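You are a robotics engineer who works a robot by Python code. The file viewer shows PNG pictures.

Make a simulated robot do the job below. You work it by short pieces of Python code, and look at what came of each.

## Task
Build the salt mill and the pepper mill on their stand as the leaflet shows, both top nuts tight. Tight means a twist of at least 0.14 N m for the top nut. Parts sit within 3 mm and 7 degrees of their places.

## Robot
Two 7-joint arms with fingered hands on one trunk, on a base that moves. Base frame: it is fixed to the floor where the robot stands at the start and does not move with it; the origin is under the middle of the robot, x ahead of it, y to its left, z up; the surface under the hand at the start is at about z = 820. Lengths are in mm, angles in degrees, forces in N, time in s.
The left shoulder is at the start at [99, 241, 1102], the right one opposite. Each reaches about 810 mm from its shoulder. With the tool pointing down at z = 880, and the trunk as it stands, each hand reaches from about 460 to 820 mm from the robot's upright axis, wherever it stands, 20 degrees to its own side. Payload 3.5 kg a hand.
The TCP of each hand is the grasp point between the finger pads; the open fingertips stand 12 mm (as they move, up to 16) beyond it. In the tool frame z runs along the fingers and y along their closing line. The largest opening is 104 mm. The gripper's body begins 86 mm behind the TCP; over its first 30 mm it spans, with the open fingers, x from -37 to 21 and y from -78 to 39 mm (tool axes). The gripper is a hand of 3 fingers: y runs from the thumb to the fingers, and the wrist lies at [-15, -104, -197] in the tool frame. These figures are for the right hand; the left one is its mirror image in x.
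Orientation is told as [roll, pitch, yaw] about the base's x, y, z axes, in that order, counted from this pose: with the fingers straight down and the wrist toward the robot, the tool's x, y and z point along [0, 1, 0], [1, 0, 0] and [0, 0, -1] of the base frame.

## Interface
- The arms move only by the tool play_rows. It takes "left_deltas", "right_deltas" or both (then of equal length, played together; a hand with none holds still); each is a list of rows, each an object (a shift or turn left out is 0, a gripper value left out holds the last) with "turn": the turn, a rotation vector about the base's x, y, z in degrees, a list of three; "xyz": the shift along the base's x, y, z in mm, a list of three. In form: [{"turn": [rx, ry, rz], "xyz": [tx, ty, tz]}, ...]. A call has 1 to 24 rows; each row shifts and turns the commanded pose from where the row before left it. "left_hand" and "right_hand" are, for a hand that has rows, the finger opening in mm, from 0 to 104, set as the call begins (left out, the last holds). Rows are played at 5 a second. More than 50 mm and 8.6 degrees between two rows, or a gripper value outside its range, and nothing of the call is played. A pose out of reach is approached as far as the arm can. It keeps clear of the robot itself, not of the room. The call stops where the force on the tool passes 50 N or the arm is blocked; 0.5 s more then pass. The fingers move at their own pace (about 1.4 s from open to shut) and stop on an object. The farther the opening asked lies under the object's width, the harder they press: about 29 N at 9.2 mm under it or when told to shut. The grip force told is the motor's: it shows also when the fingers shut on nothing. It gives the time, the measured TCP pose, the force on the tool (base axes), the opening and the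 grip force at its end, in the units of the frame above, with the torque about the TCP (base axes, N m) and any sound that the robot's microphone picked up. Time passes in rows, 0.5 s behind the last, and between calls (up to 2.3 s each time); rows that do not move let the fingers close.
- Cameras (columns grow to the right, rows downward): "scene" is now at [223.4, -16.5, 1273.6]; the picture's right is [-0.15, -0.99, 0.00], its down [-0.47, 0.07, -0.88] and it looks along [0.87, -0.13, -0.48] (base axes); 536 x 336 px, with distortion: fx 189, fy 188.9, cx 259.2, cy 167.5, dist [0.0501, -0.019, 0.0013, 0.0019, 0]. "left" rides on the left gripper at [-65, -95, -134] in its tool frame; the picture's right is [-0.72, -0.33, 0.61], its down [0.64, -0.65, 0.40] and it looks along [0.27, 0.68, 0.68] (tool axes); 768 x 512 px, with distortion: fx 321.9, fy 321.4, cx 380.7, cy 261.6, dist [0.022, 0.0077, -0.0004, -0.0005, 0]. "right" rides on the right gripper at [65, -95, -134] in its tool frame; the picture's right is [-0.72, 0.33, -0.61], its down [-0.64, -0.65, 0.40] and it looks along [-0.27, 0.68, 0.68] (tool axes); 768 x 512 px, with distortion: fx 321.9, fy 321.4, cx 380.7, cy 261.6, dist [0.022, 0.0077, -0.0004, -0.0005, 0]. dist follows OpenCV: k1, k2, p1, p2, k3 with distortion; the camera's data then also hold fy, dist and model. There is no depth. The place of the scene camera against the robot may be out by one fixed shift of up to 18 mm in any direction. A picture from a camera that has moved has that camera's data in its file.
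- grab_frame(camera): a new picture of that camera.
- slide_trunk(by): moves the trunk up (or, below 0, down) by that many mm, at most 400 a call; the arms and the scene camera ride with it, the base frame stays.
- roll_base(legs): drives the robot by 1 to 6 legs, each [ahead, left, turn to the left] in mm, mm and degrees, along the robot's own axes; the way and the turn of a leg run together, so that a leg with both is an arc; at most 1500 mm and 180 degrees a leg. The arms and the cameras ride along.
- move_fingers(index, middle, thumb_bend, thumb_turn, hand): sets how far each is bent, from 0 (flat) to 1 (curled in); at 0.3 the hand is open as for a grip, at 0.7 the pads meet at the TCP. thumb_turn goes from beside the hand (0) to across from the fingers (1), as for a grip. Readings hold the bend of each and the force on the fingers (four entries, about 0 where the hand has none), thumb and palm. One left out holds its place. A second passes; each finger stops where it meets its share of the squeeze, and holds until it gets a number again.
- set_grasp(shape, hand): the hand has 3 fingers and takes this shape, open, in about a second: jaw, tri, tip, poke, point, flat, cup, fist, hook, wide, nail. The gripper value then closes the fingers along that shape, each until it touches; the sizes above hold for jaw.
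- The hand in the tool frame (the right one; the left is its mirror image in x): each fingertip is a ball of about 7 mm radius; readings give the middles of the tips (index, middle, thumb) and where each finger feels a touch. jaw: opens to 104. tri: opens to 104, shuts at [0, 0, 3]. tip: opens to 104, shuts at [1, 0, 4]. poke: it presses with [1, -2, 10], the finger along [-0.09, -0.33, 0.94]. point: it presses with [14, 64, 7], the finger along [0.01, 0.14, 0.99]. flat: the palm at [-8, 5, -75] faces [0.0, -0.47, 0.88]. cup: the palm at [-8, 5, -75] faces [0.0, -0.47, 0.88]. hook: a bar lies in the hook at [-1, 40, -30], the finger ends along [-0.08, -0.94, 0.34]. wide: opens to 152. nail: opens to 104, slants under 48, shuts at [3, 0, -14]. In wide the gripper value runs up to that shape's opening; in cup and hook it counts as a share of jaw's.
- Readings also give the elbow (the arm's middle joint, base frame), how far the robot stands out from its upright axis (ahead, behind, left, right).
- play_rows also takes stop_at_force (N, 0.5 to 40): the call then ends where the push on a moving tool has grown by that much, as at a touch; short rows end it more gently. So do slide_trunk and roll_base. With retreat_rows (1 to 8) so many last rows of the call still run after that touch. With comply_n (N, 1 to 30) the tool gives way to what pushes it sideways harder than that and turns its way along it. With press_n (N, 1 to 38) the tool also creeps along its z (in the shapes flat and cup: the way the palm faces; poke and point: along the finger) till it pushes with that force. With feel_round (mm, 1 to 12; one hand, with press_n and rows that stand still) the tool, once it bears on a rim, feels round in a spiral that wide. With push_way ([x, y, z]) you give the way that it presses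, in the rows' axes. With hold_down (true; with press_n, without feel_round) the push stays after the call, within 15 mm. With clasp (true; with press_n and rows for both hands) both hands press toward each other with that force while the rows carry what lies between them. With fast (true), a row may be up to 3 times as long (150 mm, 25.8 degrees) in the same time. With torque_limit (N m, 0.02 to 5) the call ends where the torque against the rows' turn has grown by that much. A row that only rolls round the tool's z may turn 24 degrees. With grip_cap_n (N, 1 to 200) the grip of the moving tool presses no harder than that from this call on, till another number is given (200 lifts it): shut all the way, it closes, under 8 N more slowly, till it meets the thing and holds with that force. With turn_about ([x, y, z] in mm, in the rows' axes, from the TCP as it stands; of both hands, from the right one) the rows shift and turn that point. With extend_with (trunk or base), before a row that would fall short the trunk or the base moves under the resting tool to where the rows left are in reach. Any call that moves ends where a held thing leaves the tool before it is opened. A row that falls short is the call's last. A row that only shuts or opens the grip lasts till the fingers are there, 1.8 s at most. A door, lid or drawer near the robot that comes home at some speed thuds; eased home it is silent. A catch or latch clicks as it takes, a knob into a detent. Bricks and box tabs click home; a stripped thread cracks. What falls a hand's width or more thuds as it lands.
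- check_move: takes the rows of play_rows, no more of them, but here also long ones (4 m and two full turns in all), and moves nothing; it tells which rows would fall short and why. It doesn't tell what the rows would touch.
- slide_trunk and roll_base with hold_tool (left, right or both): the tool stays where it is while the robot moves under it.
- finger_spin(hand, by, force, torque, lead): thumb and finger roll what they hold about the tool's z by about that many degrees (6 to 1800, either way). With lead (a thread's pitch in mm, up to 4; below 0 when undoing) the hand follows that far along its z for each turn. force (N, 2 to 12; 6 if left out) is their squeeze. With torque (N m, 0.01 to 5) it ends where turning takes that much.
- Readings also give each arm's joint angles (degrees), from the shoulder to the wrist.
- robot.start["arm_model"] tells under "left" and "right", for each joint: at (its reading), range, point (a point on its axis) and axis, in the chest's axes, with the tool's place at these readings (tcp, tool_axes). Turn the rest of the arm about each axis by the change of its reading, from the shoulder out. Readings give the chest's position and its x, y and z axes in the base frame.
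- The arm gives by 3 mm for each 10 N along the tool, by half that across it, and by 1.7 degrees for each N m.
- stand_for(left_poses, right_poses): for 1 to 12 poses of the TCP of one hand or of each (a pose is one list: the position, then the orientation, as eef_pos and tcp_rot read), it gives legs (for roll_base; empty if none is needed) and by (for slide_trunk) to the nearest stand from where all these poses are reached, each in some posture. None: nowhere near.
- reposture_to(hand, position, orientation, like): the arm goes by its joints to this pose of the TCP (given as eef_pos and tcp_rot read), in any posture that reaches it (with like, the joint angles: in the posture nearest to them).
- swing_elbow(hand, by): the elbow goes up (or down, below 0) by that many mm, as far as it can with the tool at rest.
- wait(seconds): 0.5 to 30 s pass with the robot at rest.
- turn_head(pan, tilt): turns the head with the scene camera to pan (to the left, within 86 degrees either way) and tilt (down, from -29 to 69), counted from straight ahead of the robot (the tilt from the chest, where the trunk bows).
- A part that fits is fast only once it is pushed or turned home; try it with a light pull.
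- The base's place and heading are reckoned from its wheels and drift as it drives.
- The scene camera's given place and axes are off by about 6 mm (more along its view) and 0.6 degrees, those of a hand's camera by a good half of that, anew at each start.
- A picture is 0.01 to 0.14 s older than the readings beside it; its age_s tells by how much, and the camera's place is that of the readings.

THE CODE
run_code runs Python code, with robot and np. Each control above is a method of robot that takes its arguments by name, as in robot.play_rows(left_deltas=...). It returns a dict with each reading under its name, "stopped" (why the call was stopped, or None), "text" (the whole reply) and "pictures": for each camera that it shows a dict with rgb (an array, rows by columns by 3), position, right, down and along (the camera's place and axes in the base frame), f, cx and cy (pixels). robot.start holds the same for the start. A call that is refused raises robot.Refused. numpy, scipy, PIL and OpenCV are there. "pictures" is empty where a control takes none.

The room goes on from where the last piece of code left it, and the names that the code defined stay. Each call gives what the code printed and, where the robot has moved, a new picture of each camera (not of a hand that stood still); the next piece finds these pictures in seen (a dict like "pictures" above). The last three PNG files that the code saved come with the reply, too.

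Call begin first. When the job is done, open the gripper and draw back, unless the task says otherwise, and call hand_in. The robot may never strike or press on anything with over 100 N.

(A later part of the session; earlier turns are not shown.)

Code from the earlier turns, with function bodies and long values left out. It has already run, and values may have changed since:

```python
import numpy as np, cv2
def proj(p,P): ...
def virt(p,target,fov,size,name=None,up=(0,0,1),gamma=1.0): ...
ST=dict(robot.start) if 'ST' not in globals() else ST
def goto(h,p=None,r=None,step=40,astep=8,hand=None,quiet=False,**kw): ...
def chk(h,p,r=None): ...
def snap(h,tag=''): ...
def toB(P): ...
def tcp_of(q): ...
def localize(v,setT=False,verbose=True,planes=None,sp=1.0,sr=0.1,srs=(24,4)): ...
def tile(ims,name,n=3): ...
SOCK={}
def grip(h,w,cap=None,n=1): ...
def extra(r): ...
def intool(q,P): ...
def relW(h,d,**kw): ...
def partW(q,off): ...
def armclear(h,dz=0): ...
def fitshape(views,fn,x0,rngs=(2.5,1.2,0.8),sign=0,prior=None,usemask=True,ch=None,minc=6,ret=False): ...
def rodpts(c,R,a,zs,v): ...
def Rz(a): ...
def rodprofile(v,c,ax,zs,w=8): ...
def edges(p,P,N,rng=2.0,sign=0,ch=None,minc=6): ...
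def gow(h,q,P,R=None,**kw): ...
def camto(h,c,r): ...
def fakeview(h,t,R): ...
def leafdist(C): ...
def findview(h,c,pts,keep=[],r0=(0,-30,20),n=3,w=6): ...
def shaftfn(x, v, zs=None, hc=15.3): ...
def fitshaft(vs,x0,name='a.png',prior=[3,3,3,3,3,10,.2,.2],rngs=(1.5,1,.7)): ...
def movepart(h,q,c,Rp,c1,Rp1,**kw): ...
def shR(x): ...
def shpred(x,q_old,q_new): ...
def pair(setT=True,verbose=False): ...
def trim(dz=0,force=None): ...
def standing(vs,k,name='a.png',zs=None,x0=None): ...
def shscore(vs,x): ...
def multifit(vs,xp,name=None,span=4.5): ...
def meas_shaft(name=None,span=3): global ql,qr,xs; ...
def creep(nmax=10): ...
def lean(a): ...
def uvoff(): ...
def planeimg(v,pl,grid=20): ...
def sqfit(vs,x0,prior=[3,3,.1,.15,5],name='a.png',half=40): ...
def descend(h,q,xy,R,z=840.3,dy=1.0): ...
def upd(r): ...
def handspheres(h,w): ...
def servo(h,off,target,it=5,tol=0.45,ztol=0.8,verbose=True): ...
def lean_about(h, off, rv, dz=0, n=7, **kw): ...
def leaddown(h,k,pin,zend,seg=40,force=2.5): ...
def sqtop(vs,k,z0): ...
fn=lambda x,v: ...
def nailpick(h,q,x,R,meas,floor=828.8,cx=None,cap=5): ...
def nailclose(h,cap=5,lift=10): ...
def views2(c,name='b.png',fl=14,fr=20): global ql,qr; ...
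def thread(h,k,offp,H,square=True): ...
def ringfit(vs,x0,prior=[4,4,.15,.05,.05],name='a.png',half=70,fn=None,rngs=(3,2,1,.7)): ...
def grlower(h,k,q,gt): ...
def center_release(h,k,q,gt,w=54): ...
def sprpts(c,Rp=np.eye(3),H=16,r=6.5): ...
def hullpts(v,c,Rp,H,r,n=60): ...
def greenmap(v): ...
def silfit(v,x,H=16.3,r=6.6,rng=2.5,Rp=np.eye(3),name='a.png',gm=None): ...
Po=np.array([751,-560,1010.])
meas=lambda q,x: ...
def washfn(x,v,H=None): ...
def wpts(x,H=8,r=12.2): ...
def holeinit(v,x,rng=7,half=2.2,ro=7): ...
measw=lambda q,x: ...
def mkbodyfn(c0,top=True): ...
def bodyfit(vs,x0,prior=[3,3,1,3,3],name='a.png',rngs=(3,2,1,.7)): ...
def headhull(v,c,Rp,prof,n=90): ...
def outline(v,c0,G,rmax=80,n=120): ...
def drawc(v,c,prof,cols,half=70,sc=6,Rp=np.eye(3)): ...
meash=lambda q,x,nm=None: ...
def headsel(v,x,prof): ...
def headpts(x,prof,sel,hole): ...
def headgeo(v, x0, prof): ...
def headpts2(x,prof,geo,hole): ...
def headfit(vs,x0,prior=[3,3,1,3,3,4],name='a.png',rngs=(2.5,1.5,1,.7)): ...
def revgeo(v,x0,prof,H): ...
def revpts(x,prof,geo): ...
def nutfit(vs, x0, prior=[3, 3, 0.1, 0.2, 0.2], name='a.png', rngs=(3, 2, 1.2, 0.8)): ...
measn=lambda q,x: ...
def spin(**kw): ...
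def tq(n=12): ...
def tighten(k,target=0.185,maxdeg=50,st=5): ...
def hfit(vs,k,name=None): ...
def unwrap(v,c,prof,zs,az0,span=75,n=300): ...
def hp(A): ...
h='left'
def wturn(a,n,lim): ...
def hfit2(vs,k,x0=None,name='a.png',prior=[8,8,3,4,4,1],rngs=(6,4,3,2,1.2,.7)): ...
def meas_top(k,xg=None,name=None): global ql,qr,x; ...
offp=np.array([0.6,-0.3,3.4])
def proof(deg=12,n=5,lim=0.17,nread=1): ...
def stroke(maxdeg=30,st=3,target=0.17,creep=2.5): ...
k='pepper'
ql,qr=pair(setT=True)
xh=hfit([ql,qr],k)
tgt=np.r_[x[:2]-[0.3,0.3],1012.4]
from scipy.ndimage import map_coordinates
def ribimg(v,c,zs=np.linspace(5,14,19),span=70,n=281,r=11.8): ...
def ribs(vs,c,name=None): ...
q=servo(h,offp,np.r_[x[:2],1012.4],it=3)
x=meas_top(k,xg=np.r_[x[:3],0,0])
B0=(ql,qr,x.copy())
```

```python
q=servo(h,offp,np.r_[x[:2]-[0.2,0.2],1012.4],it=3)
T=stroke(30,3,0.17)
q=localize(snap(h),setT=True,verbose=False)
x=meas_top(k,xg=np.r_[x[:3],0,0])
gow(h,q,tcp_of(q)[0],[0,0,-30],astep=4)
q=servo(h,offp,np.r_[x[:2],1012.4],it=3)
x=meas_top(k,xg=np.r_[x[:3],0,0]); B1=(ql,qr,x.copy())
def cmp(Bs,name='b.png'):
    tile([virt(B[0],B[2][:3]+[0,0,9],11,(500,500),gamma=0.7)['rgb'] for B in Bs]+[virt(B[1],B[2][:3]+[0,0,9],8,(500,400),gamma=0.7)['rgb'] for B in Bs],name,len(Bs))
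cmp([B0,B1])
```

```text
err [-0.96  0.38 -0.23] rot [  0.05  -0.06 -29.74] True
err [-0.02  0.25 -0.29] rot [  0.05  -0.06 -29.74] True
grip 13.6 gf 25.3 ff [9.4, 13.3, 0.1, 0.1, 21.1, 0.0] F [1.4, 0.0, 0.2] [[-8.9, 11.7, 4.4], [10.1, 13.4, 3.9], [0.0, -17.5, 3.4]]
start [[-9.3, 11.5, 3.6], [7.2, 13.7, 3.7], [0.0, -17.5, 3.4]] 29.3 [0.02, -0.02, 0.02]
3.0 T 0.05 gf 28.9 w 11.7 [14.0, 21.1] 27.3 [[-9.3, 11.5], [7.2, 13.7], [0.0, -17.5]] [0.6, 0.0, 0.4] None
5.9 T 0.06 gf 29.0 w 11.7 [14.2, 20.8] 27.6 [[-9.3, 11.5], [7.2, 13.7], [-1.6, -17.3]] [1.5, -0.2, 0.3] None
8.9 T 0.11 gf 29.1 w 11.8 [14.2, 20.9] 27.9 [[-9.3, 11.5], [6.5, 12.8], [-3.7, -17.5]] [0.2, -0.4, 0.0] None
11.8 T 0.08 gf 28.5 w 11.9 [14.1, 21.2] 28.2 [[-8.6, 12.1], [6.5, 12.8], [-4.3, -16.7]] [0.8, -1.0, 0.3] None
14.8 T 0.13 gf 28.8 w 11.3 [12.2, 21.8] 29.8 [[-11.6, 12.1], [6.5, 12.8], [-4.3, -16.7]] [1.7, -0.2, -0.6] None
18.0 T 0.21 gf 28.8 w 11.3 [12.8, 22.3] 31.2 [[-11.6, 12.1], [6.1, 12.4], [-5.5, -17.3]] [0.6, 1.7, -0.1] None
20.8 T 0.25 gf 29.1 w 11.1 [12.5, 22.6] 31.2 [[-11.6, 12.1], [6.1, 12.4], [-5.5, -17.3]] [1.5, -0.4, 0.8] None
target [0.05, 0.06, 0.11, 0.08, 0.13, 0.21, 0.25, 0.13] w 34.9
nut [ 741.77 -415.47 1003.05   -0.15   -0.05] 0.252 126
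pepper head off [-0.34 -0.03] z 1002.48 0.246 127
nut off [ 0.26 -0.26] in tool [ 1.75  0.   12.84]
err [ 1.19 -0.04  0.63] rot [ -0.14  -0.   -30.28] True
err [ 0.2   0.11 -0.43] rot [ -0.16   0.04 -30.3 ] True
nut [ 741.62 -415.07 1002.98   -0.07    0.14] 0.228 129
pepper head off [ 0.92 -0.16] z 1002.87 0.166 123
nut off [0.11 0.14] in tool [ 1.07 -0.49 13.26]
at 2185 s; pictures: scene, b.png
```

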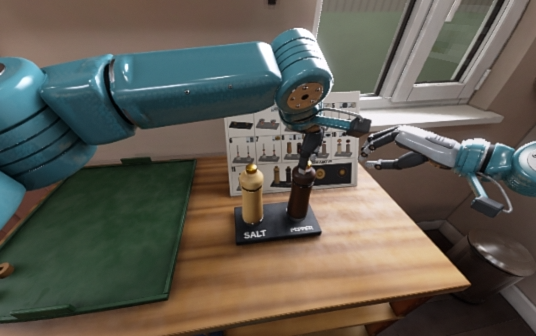

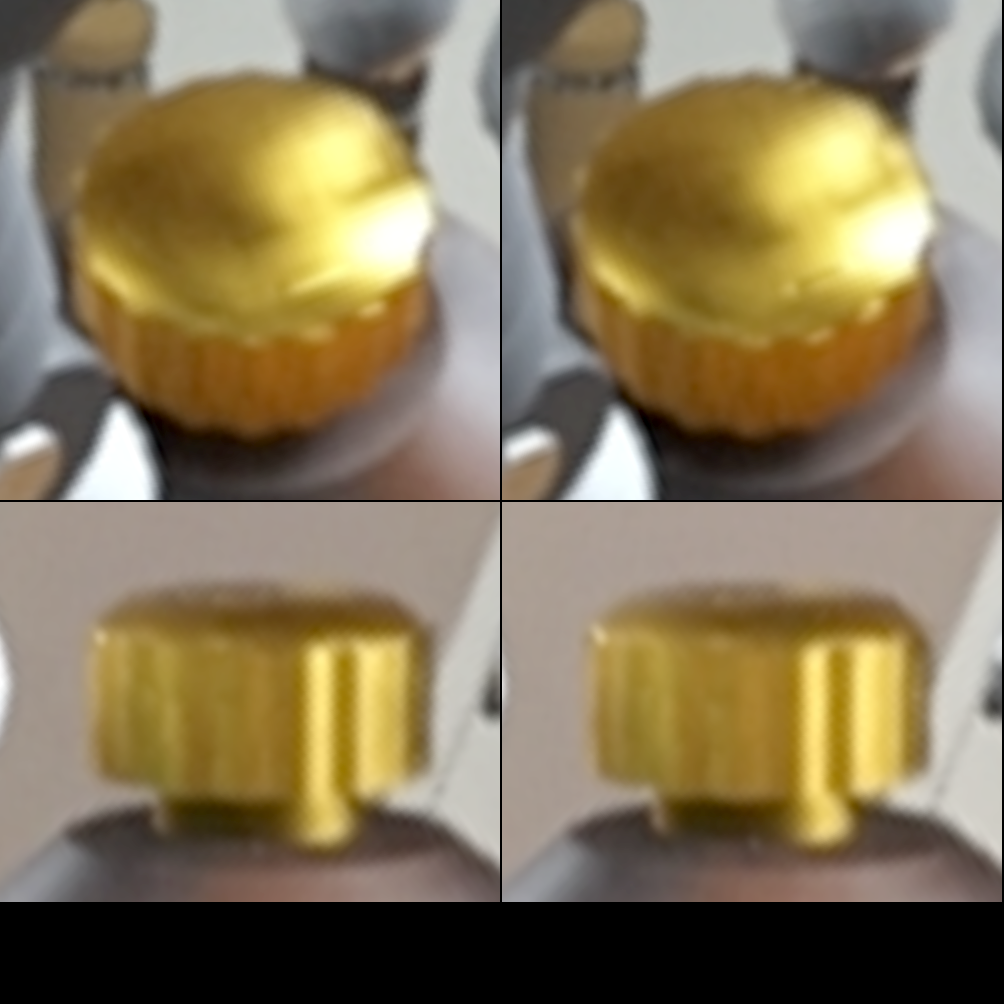

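```python
grip(h,36,n=1)
relW(h,[0,0,40],step=6)
k='salt'
goto(h,toB(np.r_[SOCK[k][:2],1055]),[0,0,-30],step=15,astep=4)
ql,qr=pair(setT=True)
xh=hfit([ql,qr],k); hfit([ql,qr],'pepper')
x=nutfit([ql,qr],np.r_[xh[:2],1003.2,0,0],prior=[4,4,1,.5,.5],rngs=(5,4,3,2,1.2,.8),name=None); print(x[:2]-SOCK[k][:2])
tgt=np.r_[x[:2]-[0.3,0.4],1012.4]
q=servo(h,offp,tgt+[0,0,14],it=3)
relW(h,[0,0,-14],step=2,stop_at_force=2)
q=servo(h,offp,tgt,it=4)
x=meas_top(k,xg=np.r_[x[:3],0,0]); S0=(ql,qr,x.copy())
T=stroke(30,3,0.19)
q=localize(snap(h),setT=True,verbose=False)
x=meas_top(k,xg=np.r_[x[:3],0,0],name='a.png')
```

```text
grip 35.3 gf 0.1 ff [0.0, 0.1, 0.0, 0.0, 0.0, 0.1] F [-1.1, -0.1, 0.4] [[-9.3, 25.3, 4.2], [9.0, 24.6, 3.6], [-0.2, -25.7, 3.5]]
left t 2187.2 pos [743.6, -414.7, 1057.7] rot [-0.2, 0.1, -29.8] F [0.7, -0.1, 0.1] T [-0.01, 0.0, 0.0] w 35.3 gf 0.0 J [117.4, -4.3, -84.2, 75.1, 75.8, -74.4, 52.0]
left t 2189.4 pos [735.8, -294.0, 1051.6] rot [0.1, -0.1, -29.8] F [-0.3, 0.7, -0.6] T [-0.01, 0.0, 0.02] w 35.3 gf 0.1 J [115.9, 18.7, -83.4, 98.6, 76.4, -75.5, 52.1]
salt head off [-0.06  0.86] z 1003.16 0.214 131
pepper head off [-0.14  0.34] z 1002.36 0.227 136
nut [ 734.1  -294.42 1003.47   -0.45   -0.03] 0.22 131
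[0.05 1.11]
err [ -1.2   -0.83 -21.93] rot [  0.29   0.07 -30.31] True
err [ 0.21  1.35 -1.43] rot [  0.29   0.07 -30.31] True
err [ 1.11  0.28 -0.07] rot [  0.3    0.06 -30.29] True
left t 2195.0 pos [734.9, -293.7, 1017.9] rot [0.3, 0.0, -29.9] F [-0.2, -0.8, 0.3] T [-0.01, 0.02, -0.02] w 35.3 gf 0.0 J [113.1, 19.3, -86.4, 101.1, 72.5, -72.7, 54.9]
err [-0.09 -0.32 -1.89] rot [  0.28   0.07 -30.3 ] True
err [0.07 0.75 0.14] rot [  0.3    0.06 -30.31] True
err [-0.    0.69  0.07] rot [  0.29   0.05 -30.3 ] True
err [-0.15 -0.38  1.05] rot [  0.29   0.07 -30.3 ] True
nut [ 734.32 -294.43 1003.28   -0.42    0.39] 0.212 132
salt head off [-0.28  0.93] z 1002.83 0.23 115
nut off [0.28 1.1 ] in tool [ 0.83  0.03 11.48]
grip 13.3 gf 28.7 ff [14.8, 19.4, 0.1, 0.1, 25.1, 0.1] F [0.3, 0.2, -0.7] [[-9.1, 12.2, 3.8], [10.3, 15.0, 4.3], [-1.3, -14.6, 2.1]]
start [[-9.1, 12.2, 3.8], [10.3, 15.0, 4.3], [-1.3, -14.6, 2.1]] 28.8 [-0.01, -0.02, -0.01]
2.8 T 0.04 gf 28.5 w 12.9 [14.9, 20.1] 25.6 [[-9.1, 12.2], [10.3, 15.0], [-0.5, -14.8]] [-0.1, 0.4, 0.4] None
5.5 T 0.12 gf 29.2 w 12.8 [15.2, 19.9] 25.5 [[-9.1, 12.2], [10.3, 15.0], [-1.2, -14.7]] [-0.1, -1.2, 0.0] None
8.5 T 0.13 gf 29.3 w 12.8 [14.5, 18.8] 25.4 [[-9.1, 12.2], [10.3, 15.0], [-1.0, -14.3]] [0.1, -0.5, -0.7] None
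11.8 T 0.08 gf 28.9 w 12.9 [12.6, 16.7] 25.0 [[-9.1, 12.2], [10.3, 15.0], [-1.5, -15.4]] [0.2, -0.7, -0.6] None
14.6 T 0.11 gf 29.5 w 13.0 [11.8, 18.4] 26.4 [[-9.1, 11.6], [10.3, 15.0], [-1.8, -14.9]] [0.6, -0.7, -0.5] None
17.6 T 0.17 gf 29.0 w 12.6 [11.5, 19.5] 27.1 [[-9.1, 11.6], [10.3, 15.0], [-1.8, -14.9]] [-0.1, -1.3, 0.3] None
20.4 T 0.18 gf 29.3 w 12.6 [10.9, 19.6] 27.5 [[-9.1, 11.6], [10.3, 15.0], [-1.8, -14.9]] [-0.4, -1.6, 1.1] None
STOPPED: stopped in row 1 (left hand): the held thing left the tool; 
23.9 T 0.0 gf 17.3 w 0.2 [0.1, 2.0] 0.0 [[-8.6, 4.2], [7.9, 11.8], [1.0, -6.1]] [-1.5, -0.3, 1.8] stopped in row 1 (left hand): the held thing left the tool; the commanded pose is now the measured one
stopped [0.04, 0.12, 0.13, 0.08, 0.11, 0.17, 0.18, 0.0] w 33.2
nut [ 734.87 -294.11 1003.55    0.07    0.37] 0.153 126
salt head off [0.94 1.47] z 1002.75 0.239 105
nut off [0.82 1.42] in tool [ 2.2   0.46 11.46]
at 2209 s; pictures: scene, left, a.png
```

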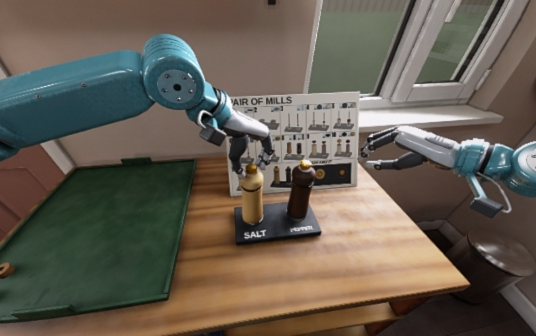

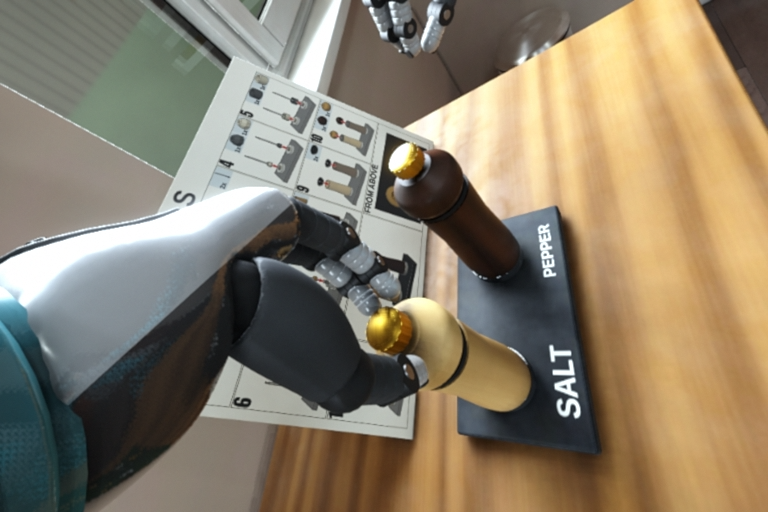

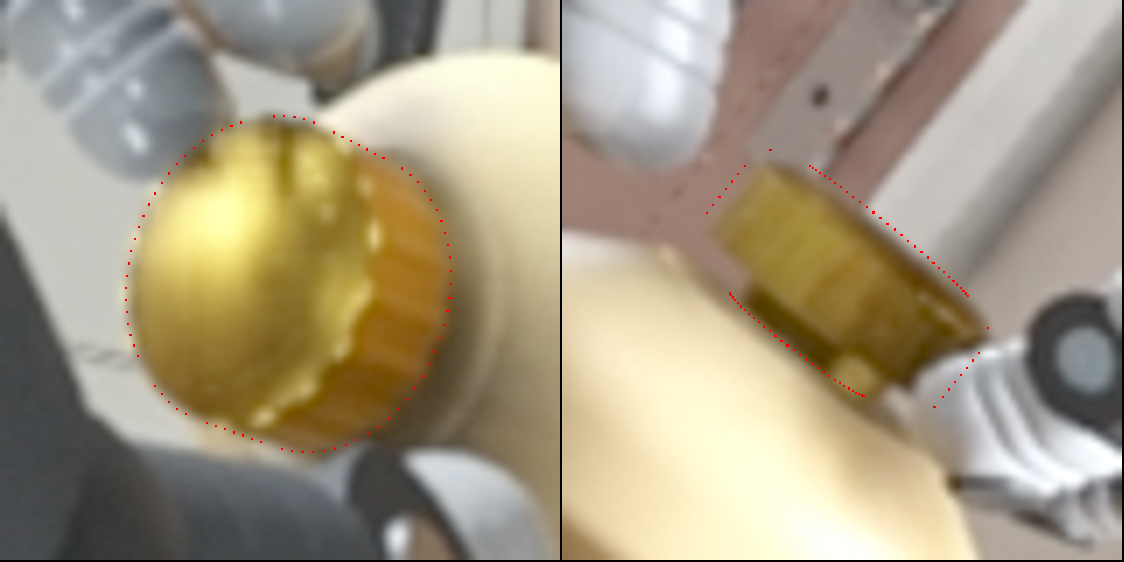

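```python
grip(h,38,cap=10,n=2)
q=localize(snap(h),setT=True,verbose=False)
gow(h,q,tcp_of(q)[0]+[0,0,1],[0,0,-30],astep=4)
q=servo(h,offp,np.r_[x[:2]-[0.2,0.2],1012.6],it=3)
x=meas_top(k,xg=np.r_[x[:3],0,0]); S1=(ql,qr,x.copy()); cmp([S0,S1])
grip(h,0,cap=10,n=4); print(ST[h+'_touch'],tq(2))
x=meas_top(k)
xh=hfit([ql,qr],k)
e=SOCK[k][:2]+[-0.1,0.2]-(x[:2]+xh[:2])/2; print(e)
if np.linalg.norm(e)>0.6:
    relW(h,[e[0],e[1],0],step=0.7,stop_at_force=4); print(tq(2))
    x=meas_top(k,name='a.png')
```

```text
grip 35.9 gf 0.0 ff [0.0, 0.0, 0.0, 0.1, 0.0, 0.1] F [0.5, 0.3, -0.1] [[-8.9, 25.7, 4.9], [7.8, 26.3, 3.8], [-0.1, -26.9, 2.1]]
err [0.98 0.28 0.33] rot [ -0.12  -0.34 -30.08] True
err [0.97 0.25 0.35] rot [ -0.12  -0.33 -30.09] True
err [-0.16 -0.75  0.36] rot [ -0.14  -0.33 -30.08] True
nut [ 735.04 -294.23 1003.48   -0.23    0.48] 0.21 135
salt head off [0.38 1.11] z 1002.85 0.203 118
nut off [0.99 1.31] in tool [ 0.2   0.16 12.2 ]
grip 17.5 gf 9.0 ff [4.5, 4.1, 0.0, 0.1, 8.1, 0.0] F [0.7, 0.6, -1.2] [[-9.2, 15.1, 3.8], [9.3, 14.1, 4.8], [-0.1, -17.6, 3.7]]
[[-7.9, 10.2, 3.4], [6.2, 11.0, 3.9], [-1.1, -10.9, 3.3]] (array([ 0.  , -0.01, -0.01]), np.float64(0.005), array([-0.04, -0.21, -0.16]))
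nut [ 735.21 -294.57 1003.36   -0.25   -0.15] 0.193 120
salt head off [-0.    1.01] z 1002.91 0.219 120
nut off [1.16 0.96] in tool [ 0.01  0.41 12.16]
salt head off [-0.    1.01] z 1002.91 0.219 120
[-0.68 -0.79]
left t 2219.7 pos [734.3, -295.0, 1016.6] rot [-0.1, -0.3, -29.5] F [0.7, 0.3, -0.2] T [0.02, 0.03, 0.0] w 16.3 gf 10.5 J [111.5, 19.5, -84.9, 101.6, 71.1, -73.6, 55.1]
(array([ 0.01, -0.01,  0.01]), np.float64(0.0), array([ 0.29,  0.15, -0.12]))
nut [ 734.62 -296.03 1003.7    -0.44   -0.09] 0.195 126
salt head off [-0.54 -0.08] z 1002.98 0.192 118
nut off [ 0.57 -0.5 ] in tool [ 0.05  0.79 12.42]
at 2221 s; pictures: scene, left, b.png, a.png
```

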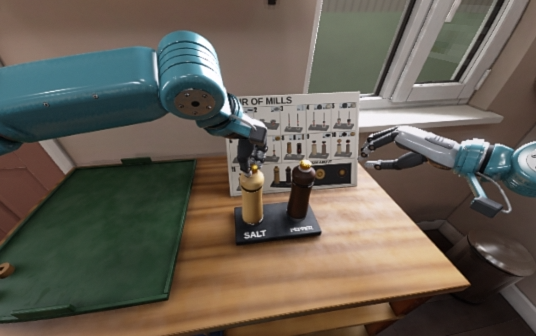

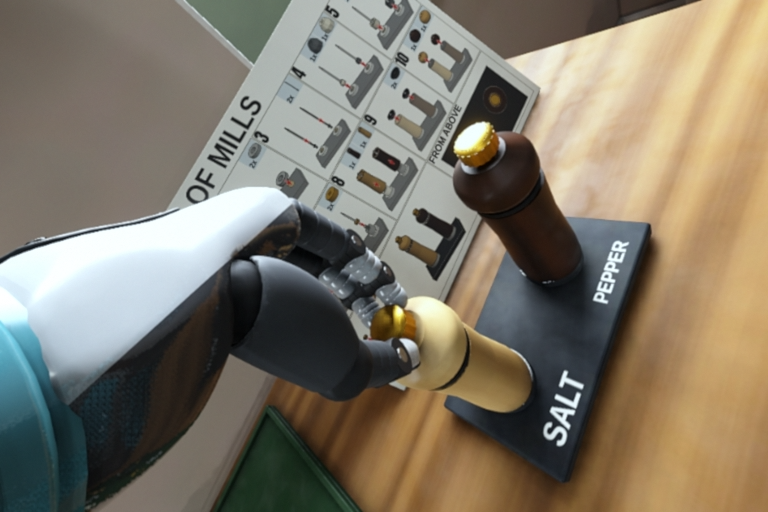

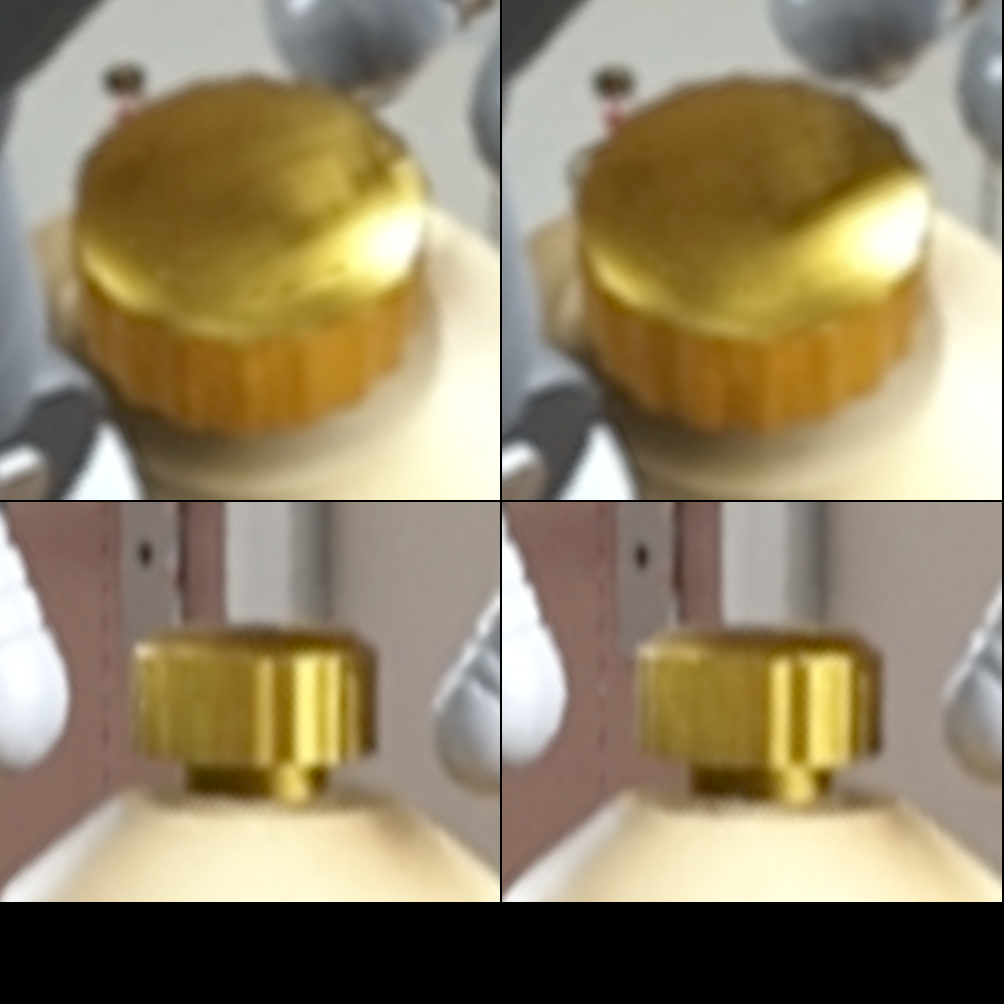

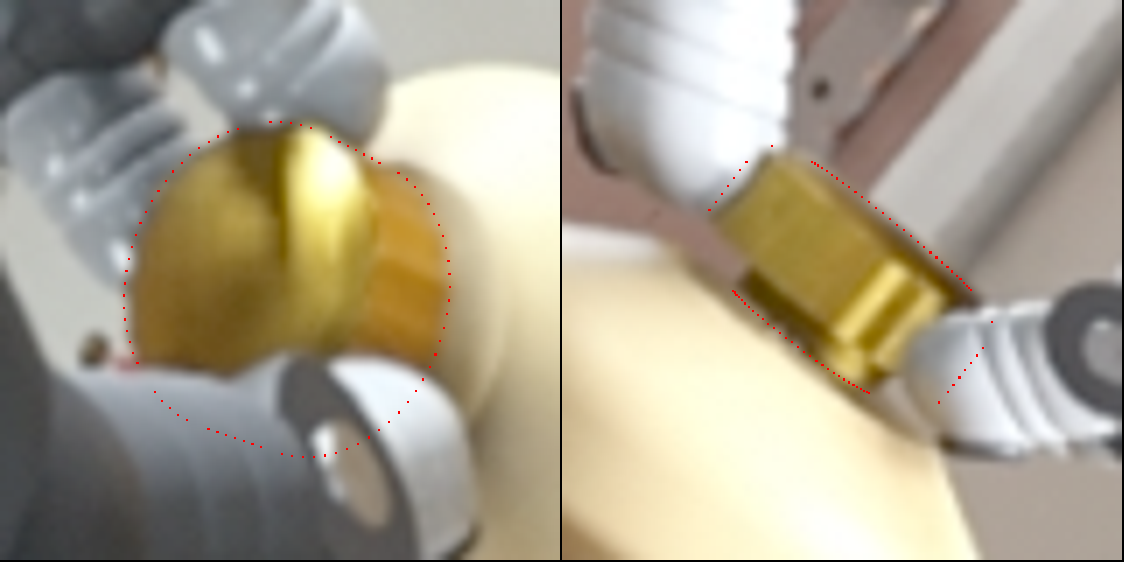

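```python
grip(h,38,n=4)
relW(h,[0,0,45],step=6)
goto(h,toB([715,-335,1075]),[0,0,-35],step=10,astep=4)
ql,qr=pair(setT=True)
for kk in ('salt','pepper'):
    xh=hfit([ql,qr],kk)
    xn=nutfit([ql,qr],np.r_[xh[:2],1003.2,0,0],prior=[4,4,1,.5,.5],rngs=(4,3,2,1.2,.8),name=None); print(kk,'nut off',xn[:2]-SOCK[kk][:2])
    xb,bot=bodyfit([ql,qr],np.r_[SOCK[kk][:2],965,0,0],prior=[3,3,3,2,2],name=None); print(kk,'body top off',xb[:2]-SOCK[kk][:2],'bot off',bot[:2]-SOCK[kk][:2])
c=np.r_[(SOCK['salt'][:2]+SOCK['pepper'][:2])/2,925]
tile([virt(ql,c,60,(700,750),gamma=0.8)['rgb'],virt(qr,c,45,(500,750),gamma=0.8)['rgb']],'b.png',2)
```

```text
grip 34.6 gf 0.1 ff [0.0, 0.0, 0.0, 0.0, 0.0, 0.1] F [0.4, 0.4, -0.2] [[-9.2, 25.2, 3.4], [8.9, 26.3, 4.3], [0.1, -27.1, 2.7]]
left t 2225.2 pos [734.1, -294.8, 1061.8] rot [-0.2, -0.4, -29.5] F [-0.3, -0.5, 0.3] T [-0.01, -0.01, 0.0] w 34.6 gf 0.0 J [116.2, 18.5, -82.3, 98.3, 76.9, -76.3, 52.3]
left t 2226.6 pos [717.0, -334.1, 1076.1] rot [0.0, 0.3, -34.8] F [-0.2, -0.1, -0.3] T [-0.01, -0.05, -0.01] w 34.6 gf 0.1 J [117.3, 12.3, -80.4, 94.3, 79.2, -76.9, 49.2]
salt head off [ 0.02 -0.64] z 1003.38 0.222 113
nut [ 733.73 -295.89 1003.4    -0.15    0.18] 0.139 101
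salt nut off [-0.32 -0.36]
body [ 732.94 -296.49  965.81    0.33   -0.7 ] bot [ 734.32 -295.84  853.62] 0.258 88
salt body top off [-1.1  -0.96] bot off [ 0.27 -0.31]
pepper head off [0.31 0.24] z 1002.7 0.19 120
nut [ 741.75 -415.3  1003.16    0.19   -0.23] 0.215 133
pepper nut off [ 0.23 -0.09]
body [ 740.76 -416.92  965.06    0.57   -0.48] bot [ 741.7  -415.79  852.87] 0.169 90
pepper body top off [-0.75 -1.7 ] bot off [ 0.19 -0.58]
at 2227 s; pictures: scene, left, b.png
```

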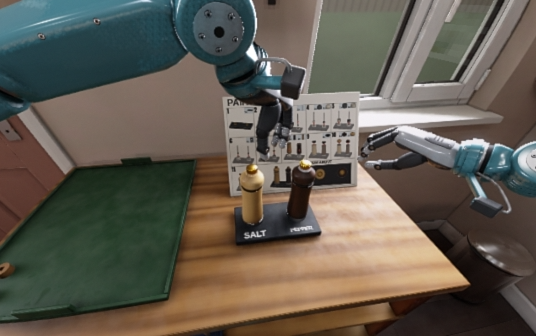

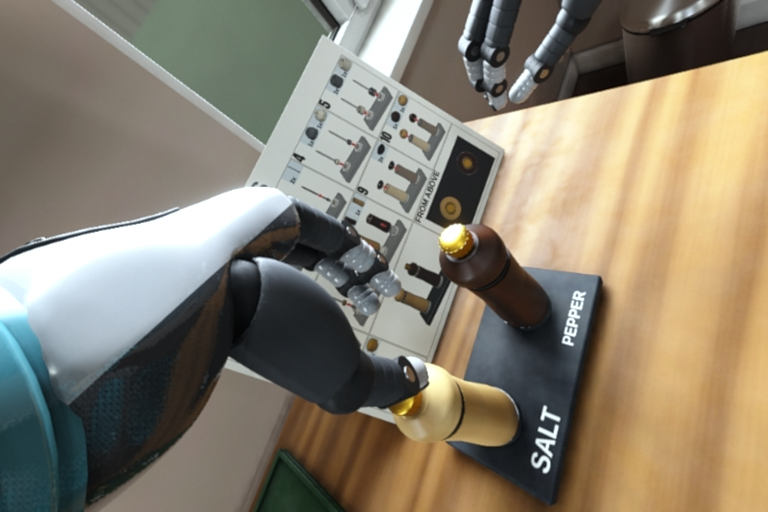

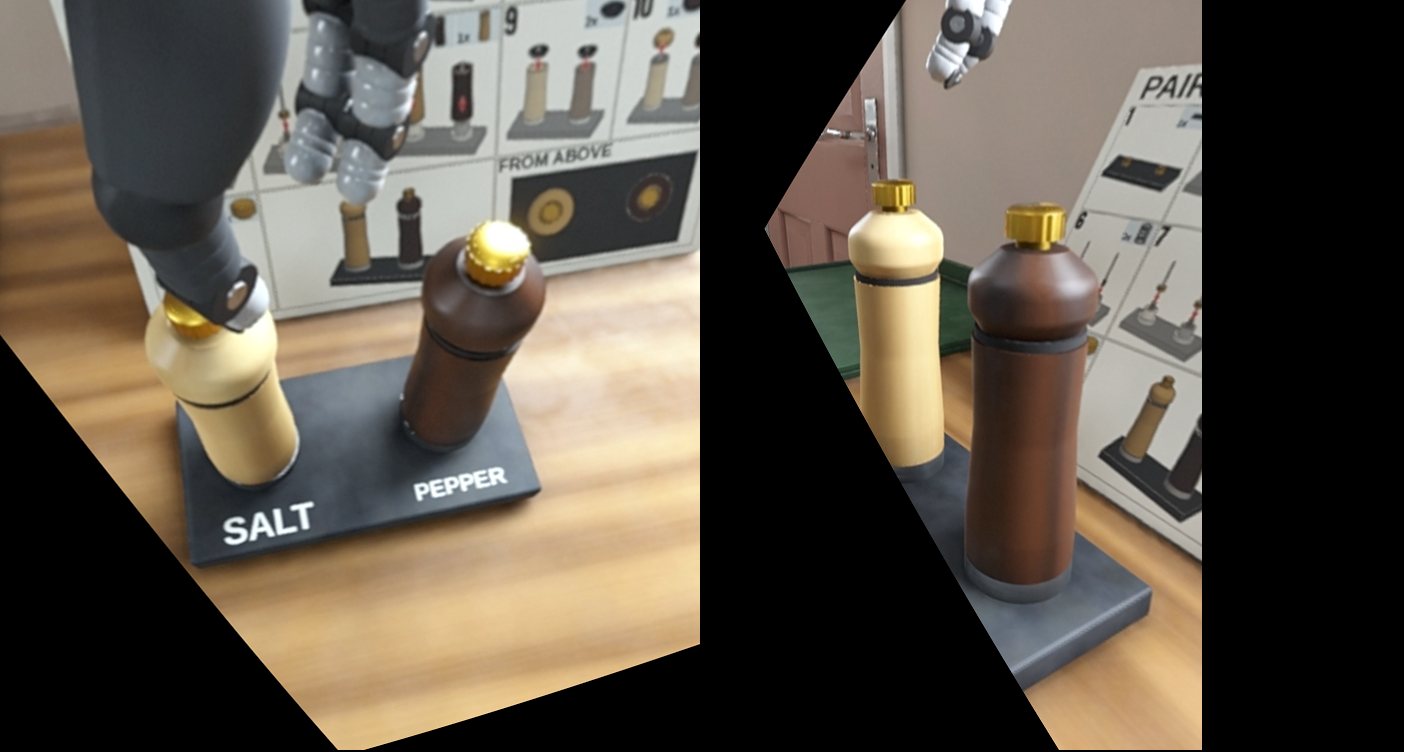

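```python
print(chk(h,toB([630,-270,1050]),[0,-15,-40]))
goto(h,toB([670,-300,1080]),[0,-5,-38],step=15,astep=4)
goto(h,toB([630,-270,1050]),[0,-15,-40],step=15,astep=4)
ql,qr=pair(setT=False); print(ql['ok'])
for kk in ('salt','pepper'):
    xh=hfit([ql,qr],kk)
    xb,bot=bodyfit([ql,qr],np.r_[SOCK[kk][:2],965,0,0],prior=[3,3,3,2,2],name=None); print(kk,'body top off',xb[:2]-SOCK[kk][:2],'bot off',bot[:2]-SOCK[kk][:2])
tile([virt(ql,c,48,(1000,950),gamma=0.7)['rgb']],'b.png',1)
```

```text
every row is in reach
left fingertips at the last pose, as now bent (base frame): [[646.0, -294.0, 1051.0], [657.0, -280.0, 1051.0], [612.0, -254.0, 1038.0]]
left t 2228.4 pos [673.3, -299.6, 1079.8] rot [0.2, -5.0, -38.3] F [0.1, 0.7, -0.2] T [-0.02, 0.0, -0.01] w 34.7 gf 0.1 J [116.3, 23.4, -78.6, 113.7, 75.8, -75.0, 55.4]
left t 2229.6 pos [628.1, -271.1, 1048.6] rot [0.1, -14.7, -40.0] F [0.2, 0.1, 0.7] T [0.02, -0.04, 0.0] w 34.7 gf 0.2 J [112.2, 34.3, -77.9, 136.0, 62.4, -72.8, 67.4]
True
salt head off [0.19 0.48] z 1002.71 0.189 118
body [ 735.57 -297.37  965.43    1.78    0.48] bot [ 734.63 -293.88  853.29] 0.255 99
salt body top off [ 1.52 -1.84] bot off [0.58 1.65]
pepper head off [ 0.9  -0.26] z 1002.87 0.182 139
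body [ 741.77 -417.19  964.81    0.85    0.03] bot [ 741.72 -415.53  852.62] 0.149 90
pepper body top off [ 0.26 -1.98] bot off [ 0.21 -0.32]
at 2230 s; pictures: scene, left, b.png
```

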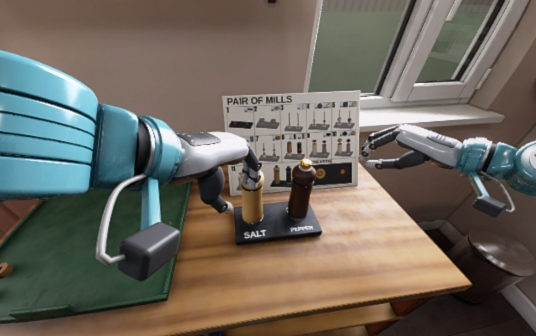

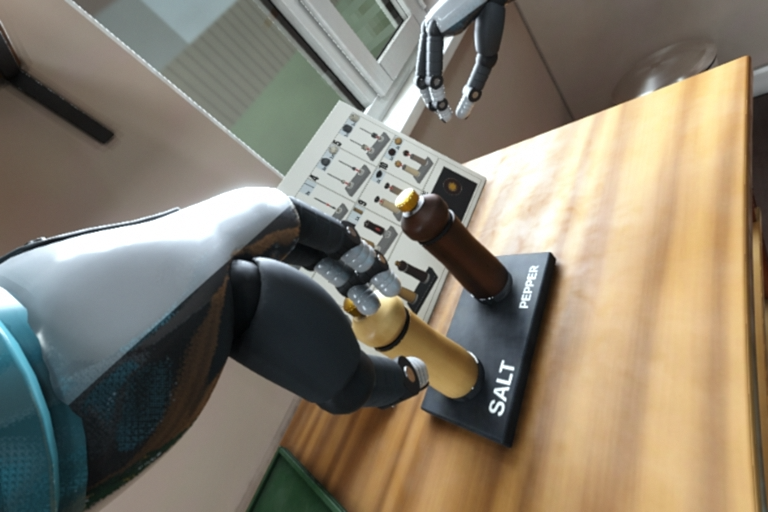

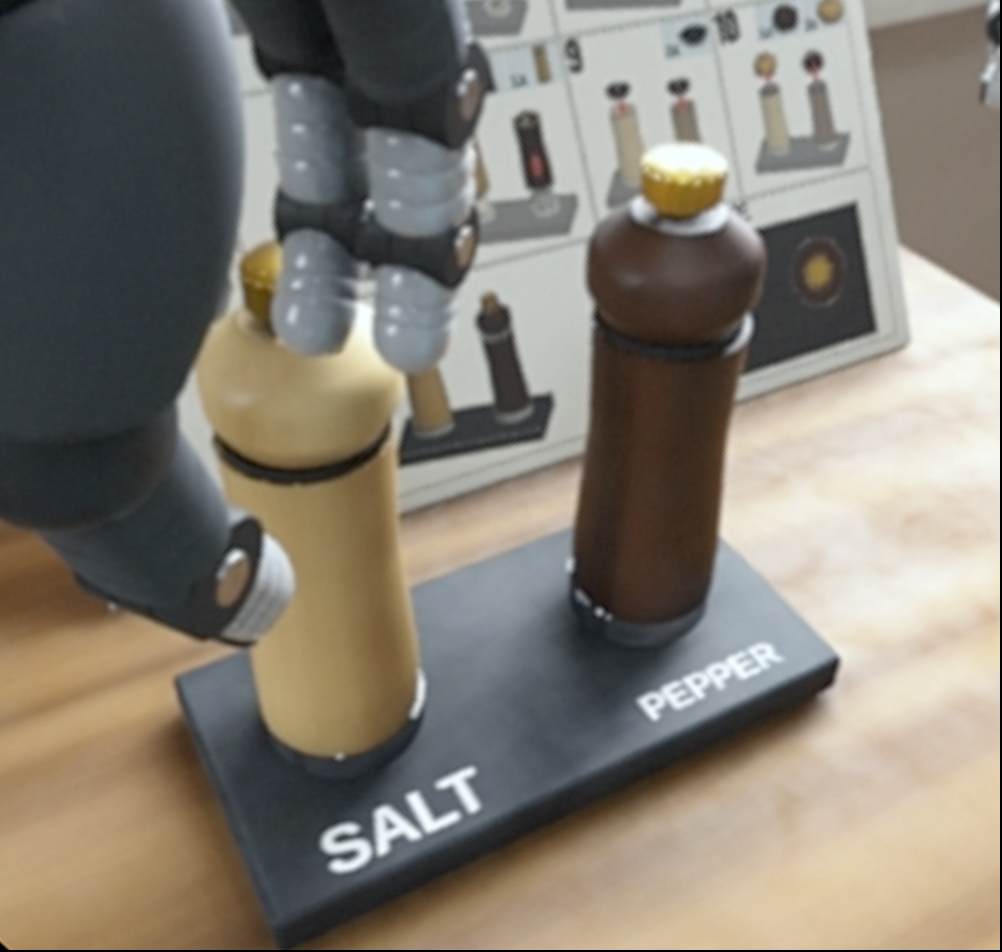

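```python
goto('left',[640,-170,1080],[0,-10,-25],step=20,astep=5)
goto('left',[660,-20,1090],[0,-10,-5],step=25,astep=5,hand=80)
goto('right',toB(Po)+[-30,-40,50],[0,-30,30],step=20,astep=5)
goto('right',[680,-680,1110],[0,-20,10],step=20,astep=5,hand=80)
r=upd(robot.wait(seconds=3)); print(r['left_grip_width'],r['right_grip_width'],r['left_mean force'],r['right_mean force'],r.get('heard'))
r=robot.grab_frame(camera='scene')
from PIL import Image
Image.fromarray(r['pictures']['scene']['rgb']).resize((1340,840),Image.LANCZOS).save('b.png')
```

```text
left t 2231.6 pos [639.7, -169.4, 1077.3] rot [-0.4, -10.0, -25.1] F [0.3, -0.5, -0.8] T [0.01, 0.0, 0.02] w 34.7 gf 0.0 J [115.9, 48.9, -73.6, 137.1, 74.6, -80.2, 65.5]
left t 2233.5 pos [662.5, -20.7, 1092.8] rot [0.1, -9.9, -4.9] F [0.6, 0.5, -0.5] T [0.01, 0.01, 0.0] w 82.4 gf 0.2 J [116.2, 70.4, -69.2, 134.8, 77.8, -86.4, 58.1]
right t 2234.6 pos [722.9, -599.4, 1059.0] rot [0.0, -30.0, 29.7] F [-0.2, 0.3, -0.4] T [0.02, 0.0, 0.01] w 5.2 gf 0.1 J [82.5, 95.8, -60.0, 124.3, 95.6, -31.0, 2.3]
right t 2236.4 pos [682.4, -679.3, 1110.8] rot [0.1, -20.0, 10.1] F [0.6, 0.3, 0.0] T [-0.01, 0.0, 0.01] w 82.0 gf 0.0 J [89.9, 100.8, -49.2, 123.6, 90.9, -58.4, 20.3]
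82.4 82.0 [0.02, -0.06, -0.05] [0.04, -0.18, 0.0] None
at 2239 s; pictures: scene, right, left, b.png
```

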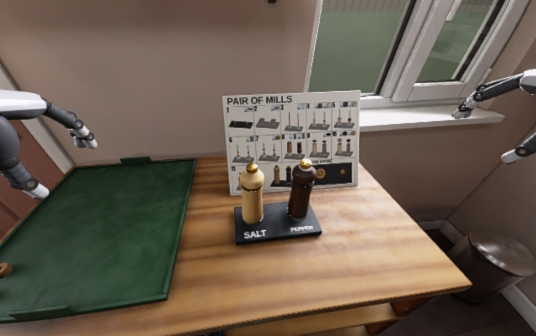

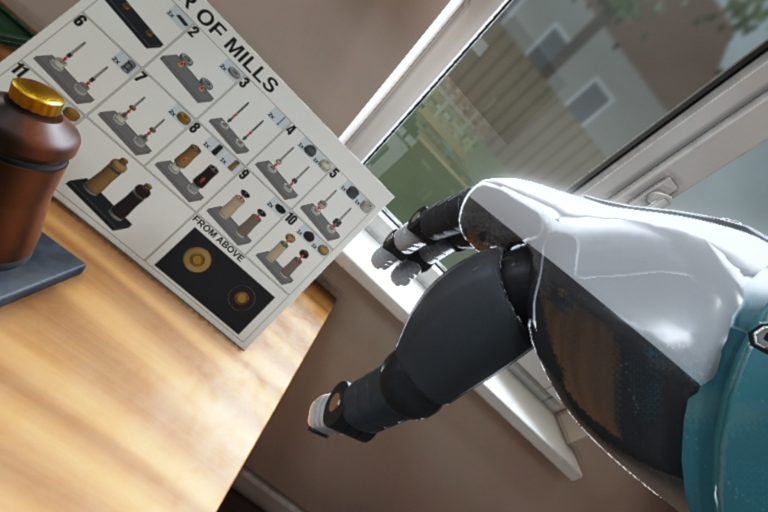

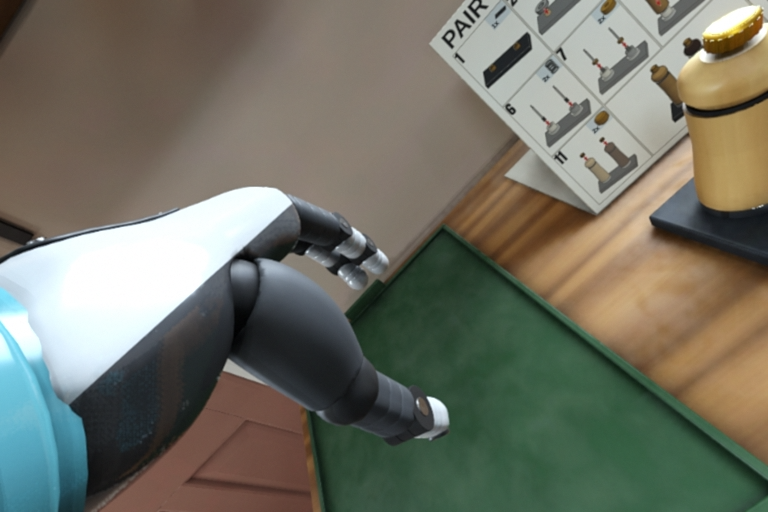

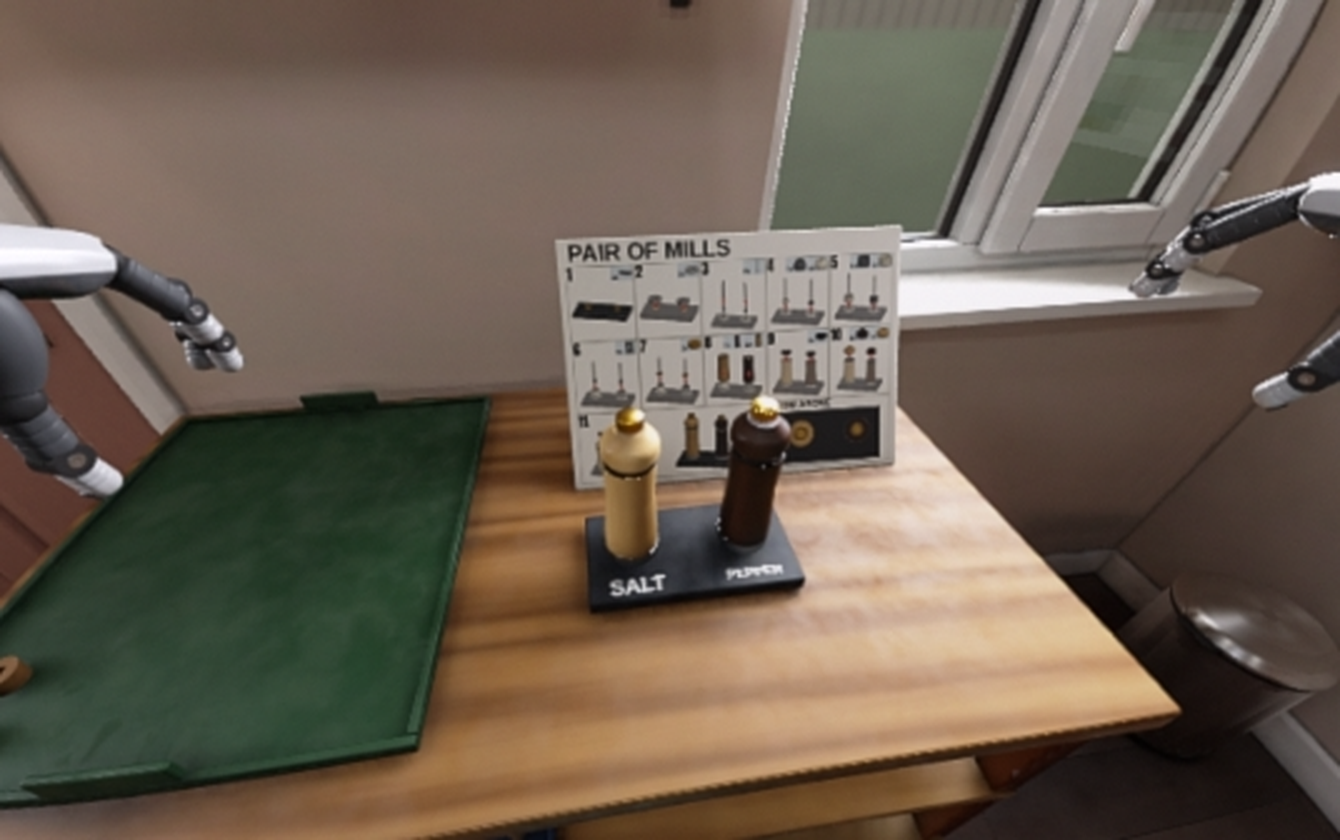

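Request:
hand_in()

```text
Handed in.
```

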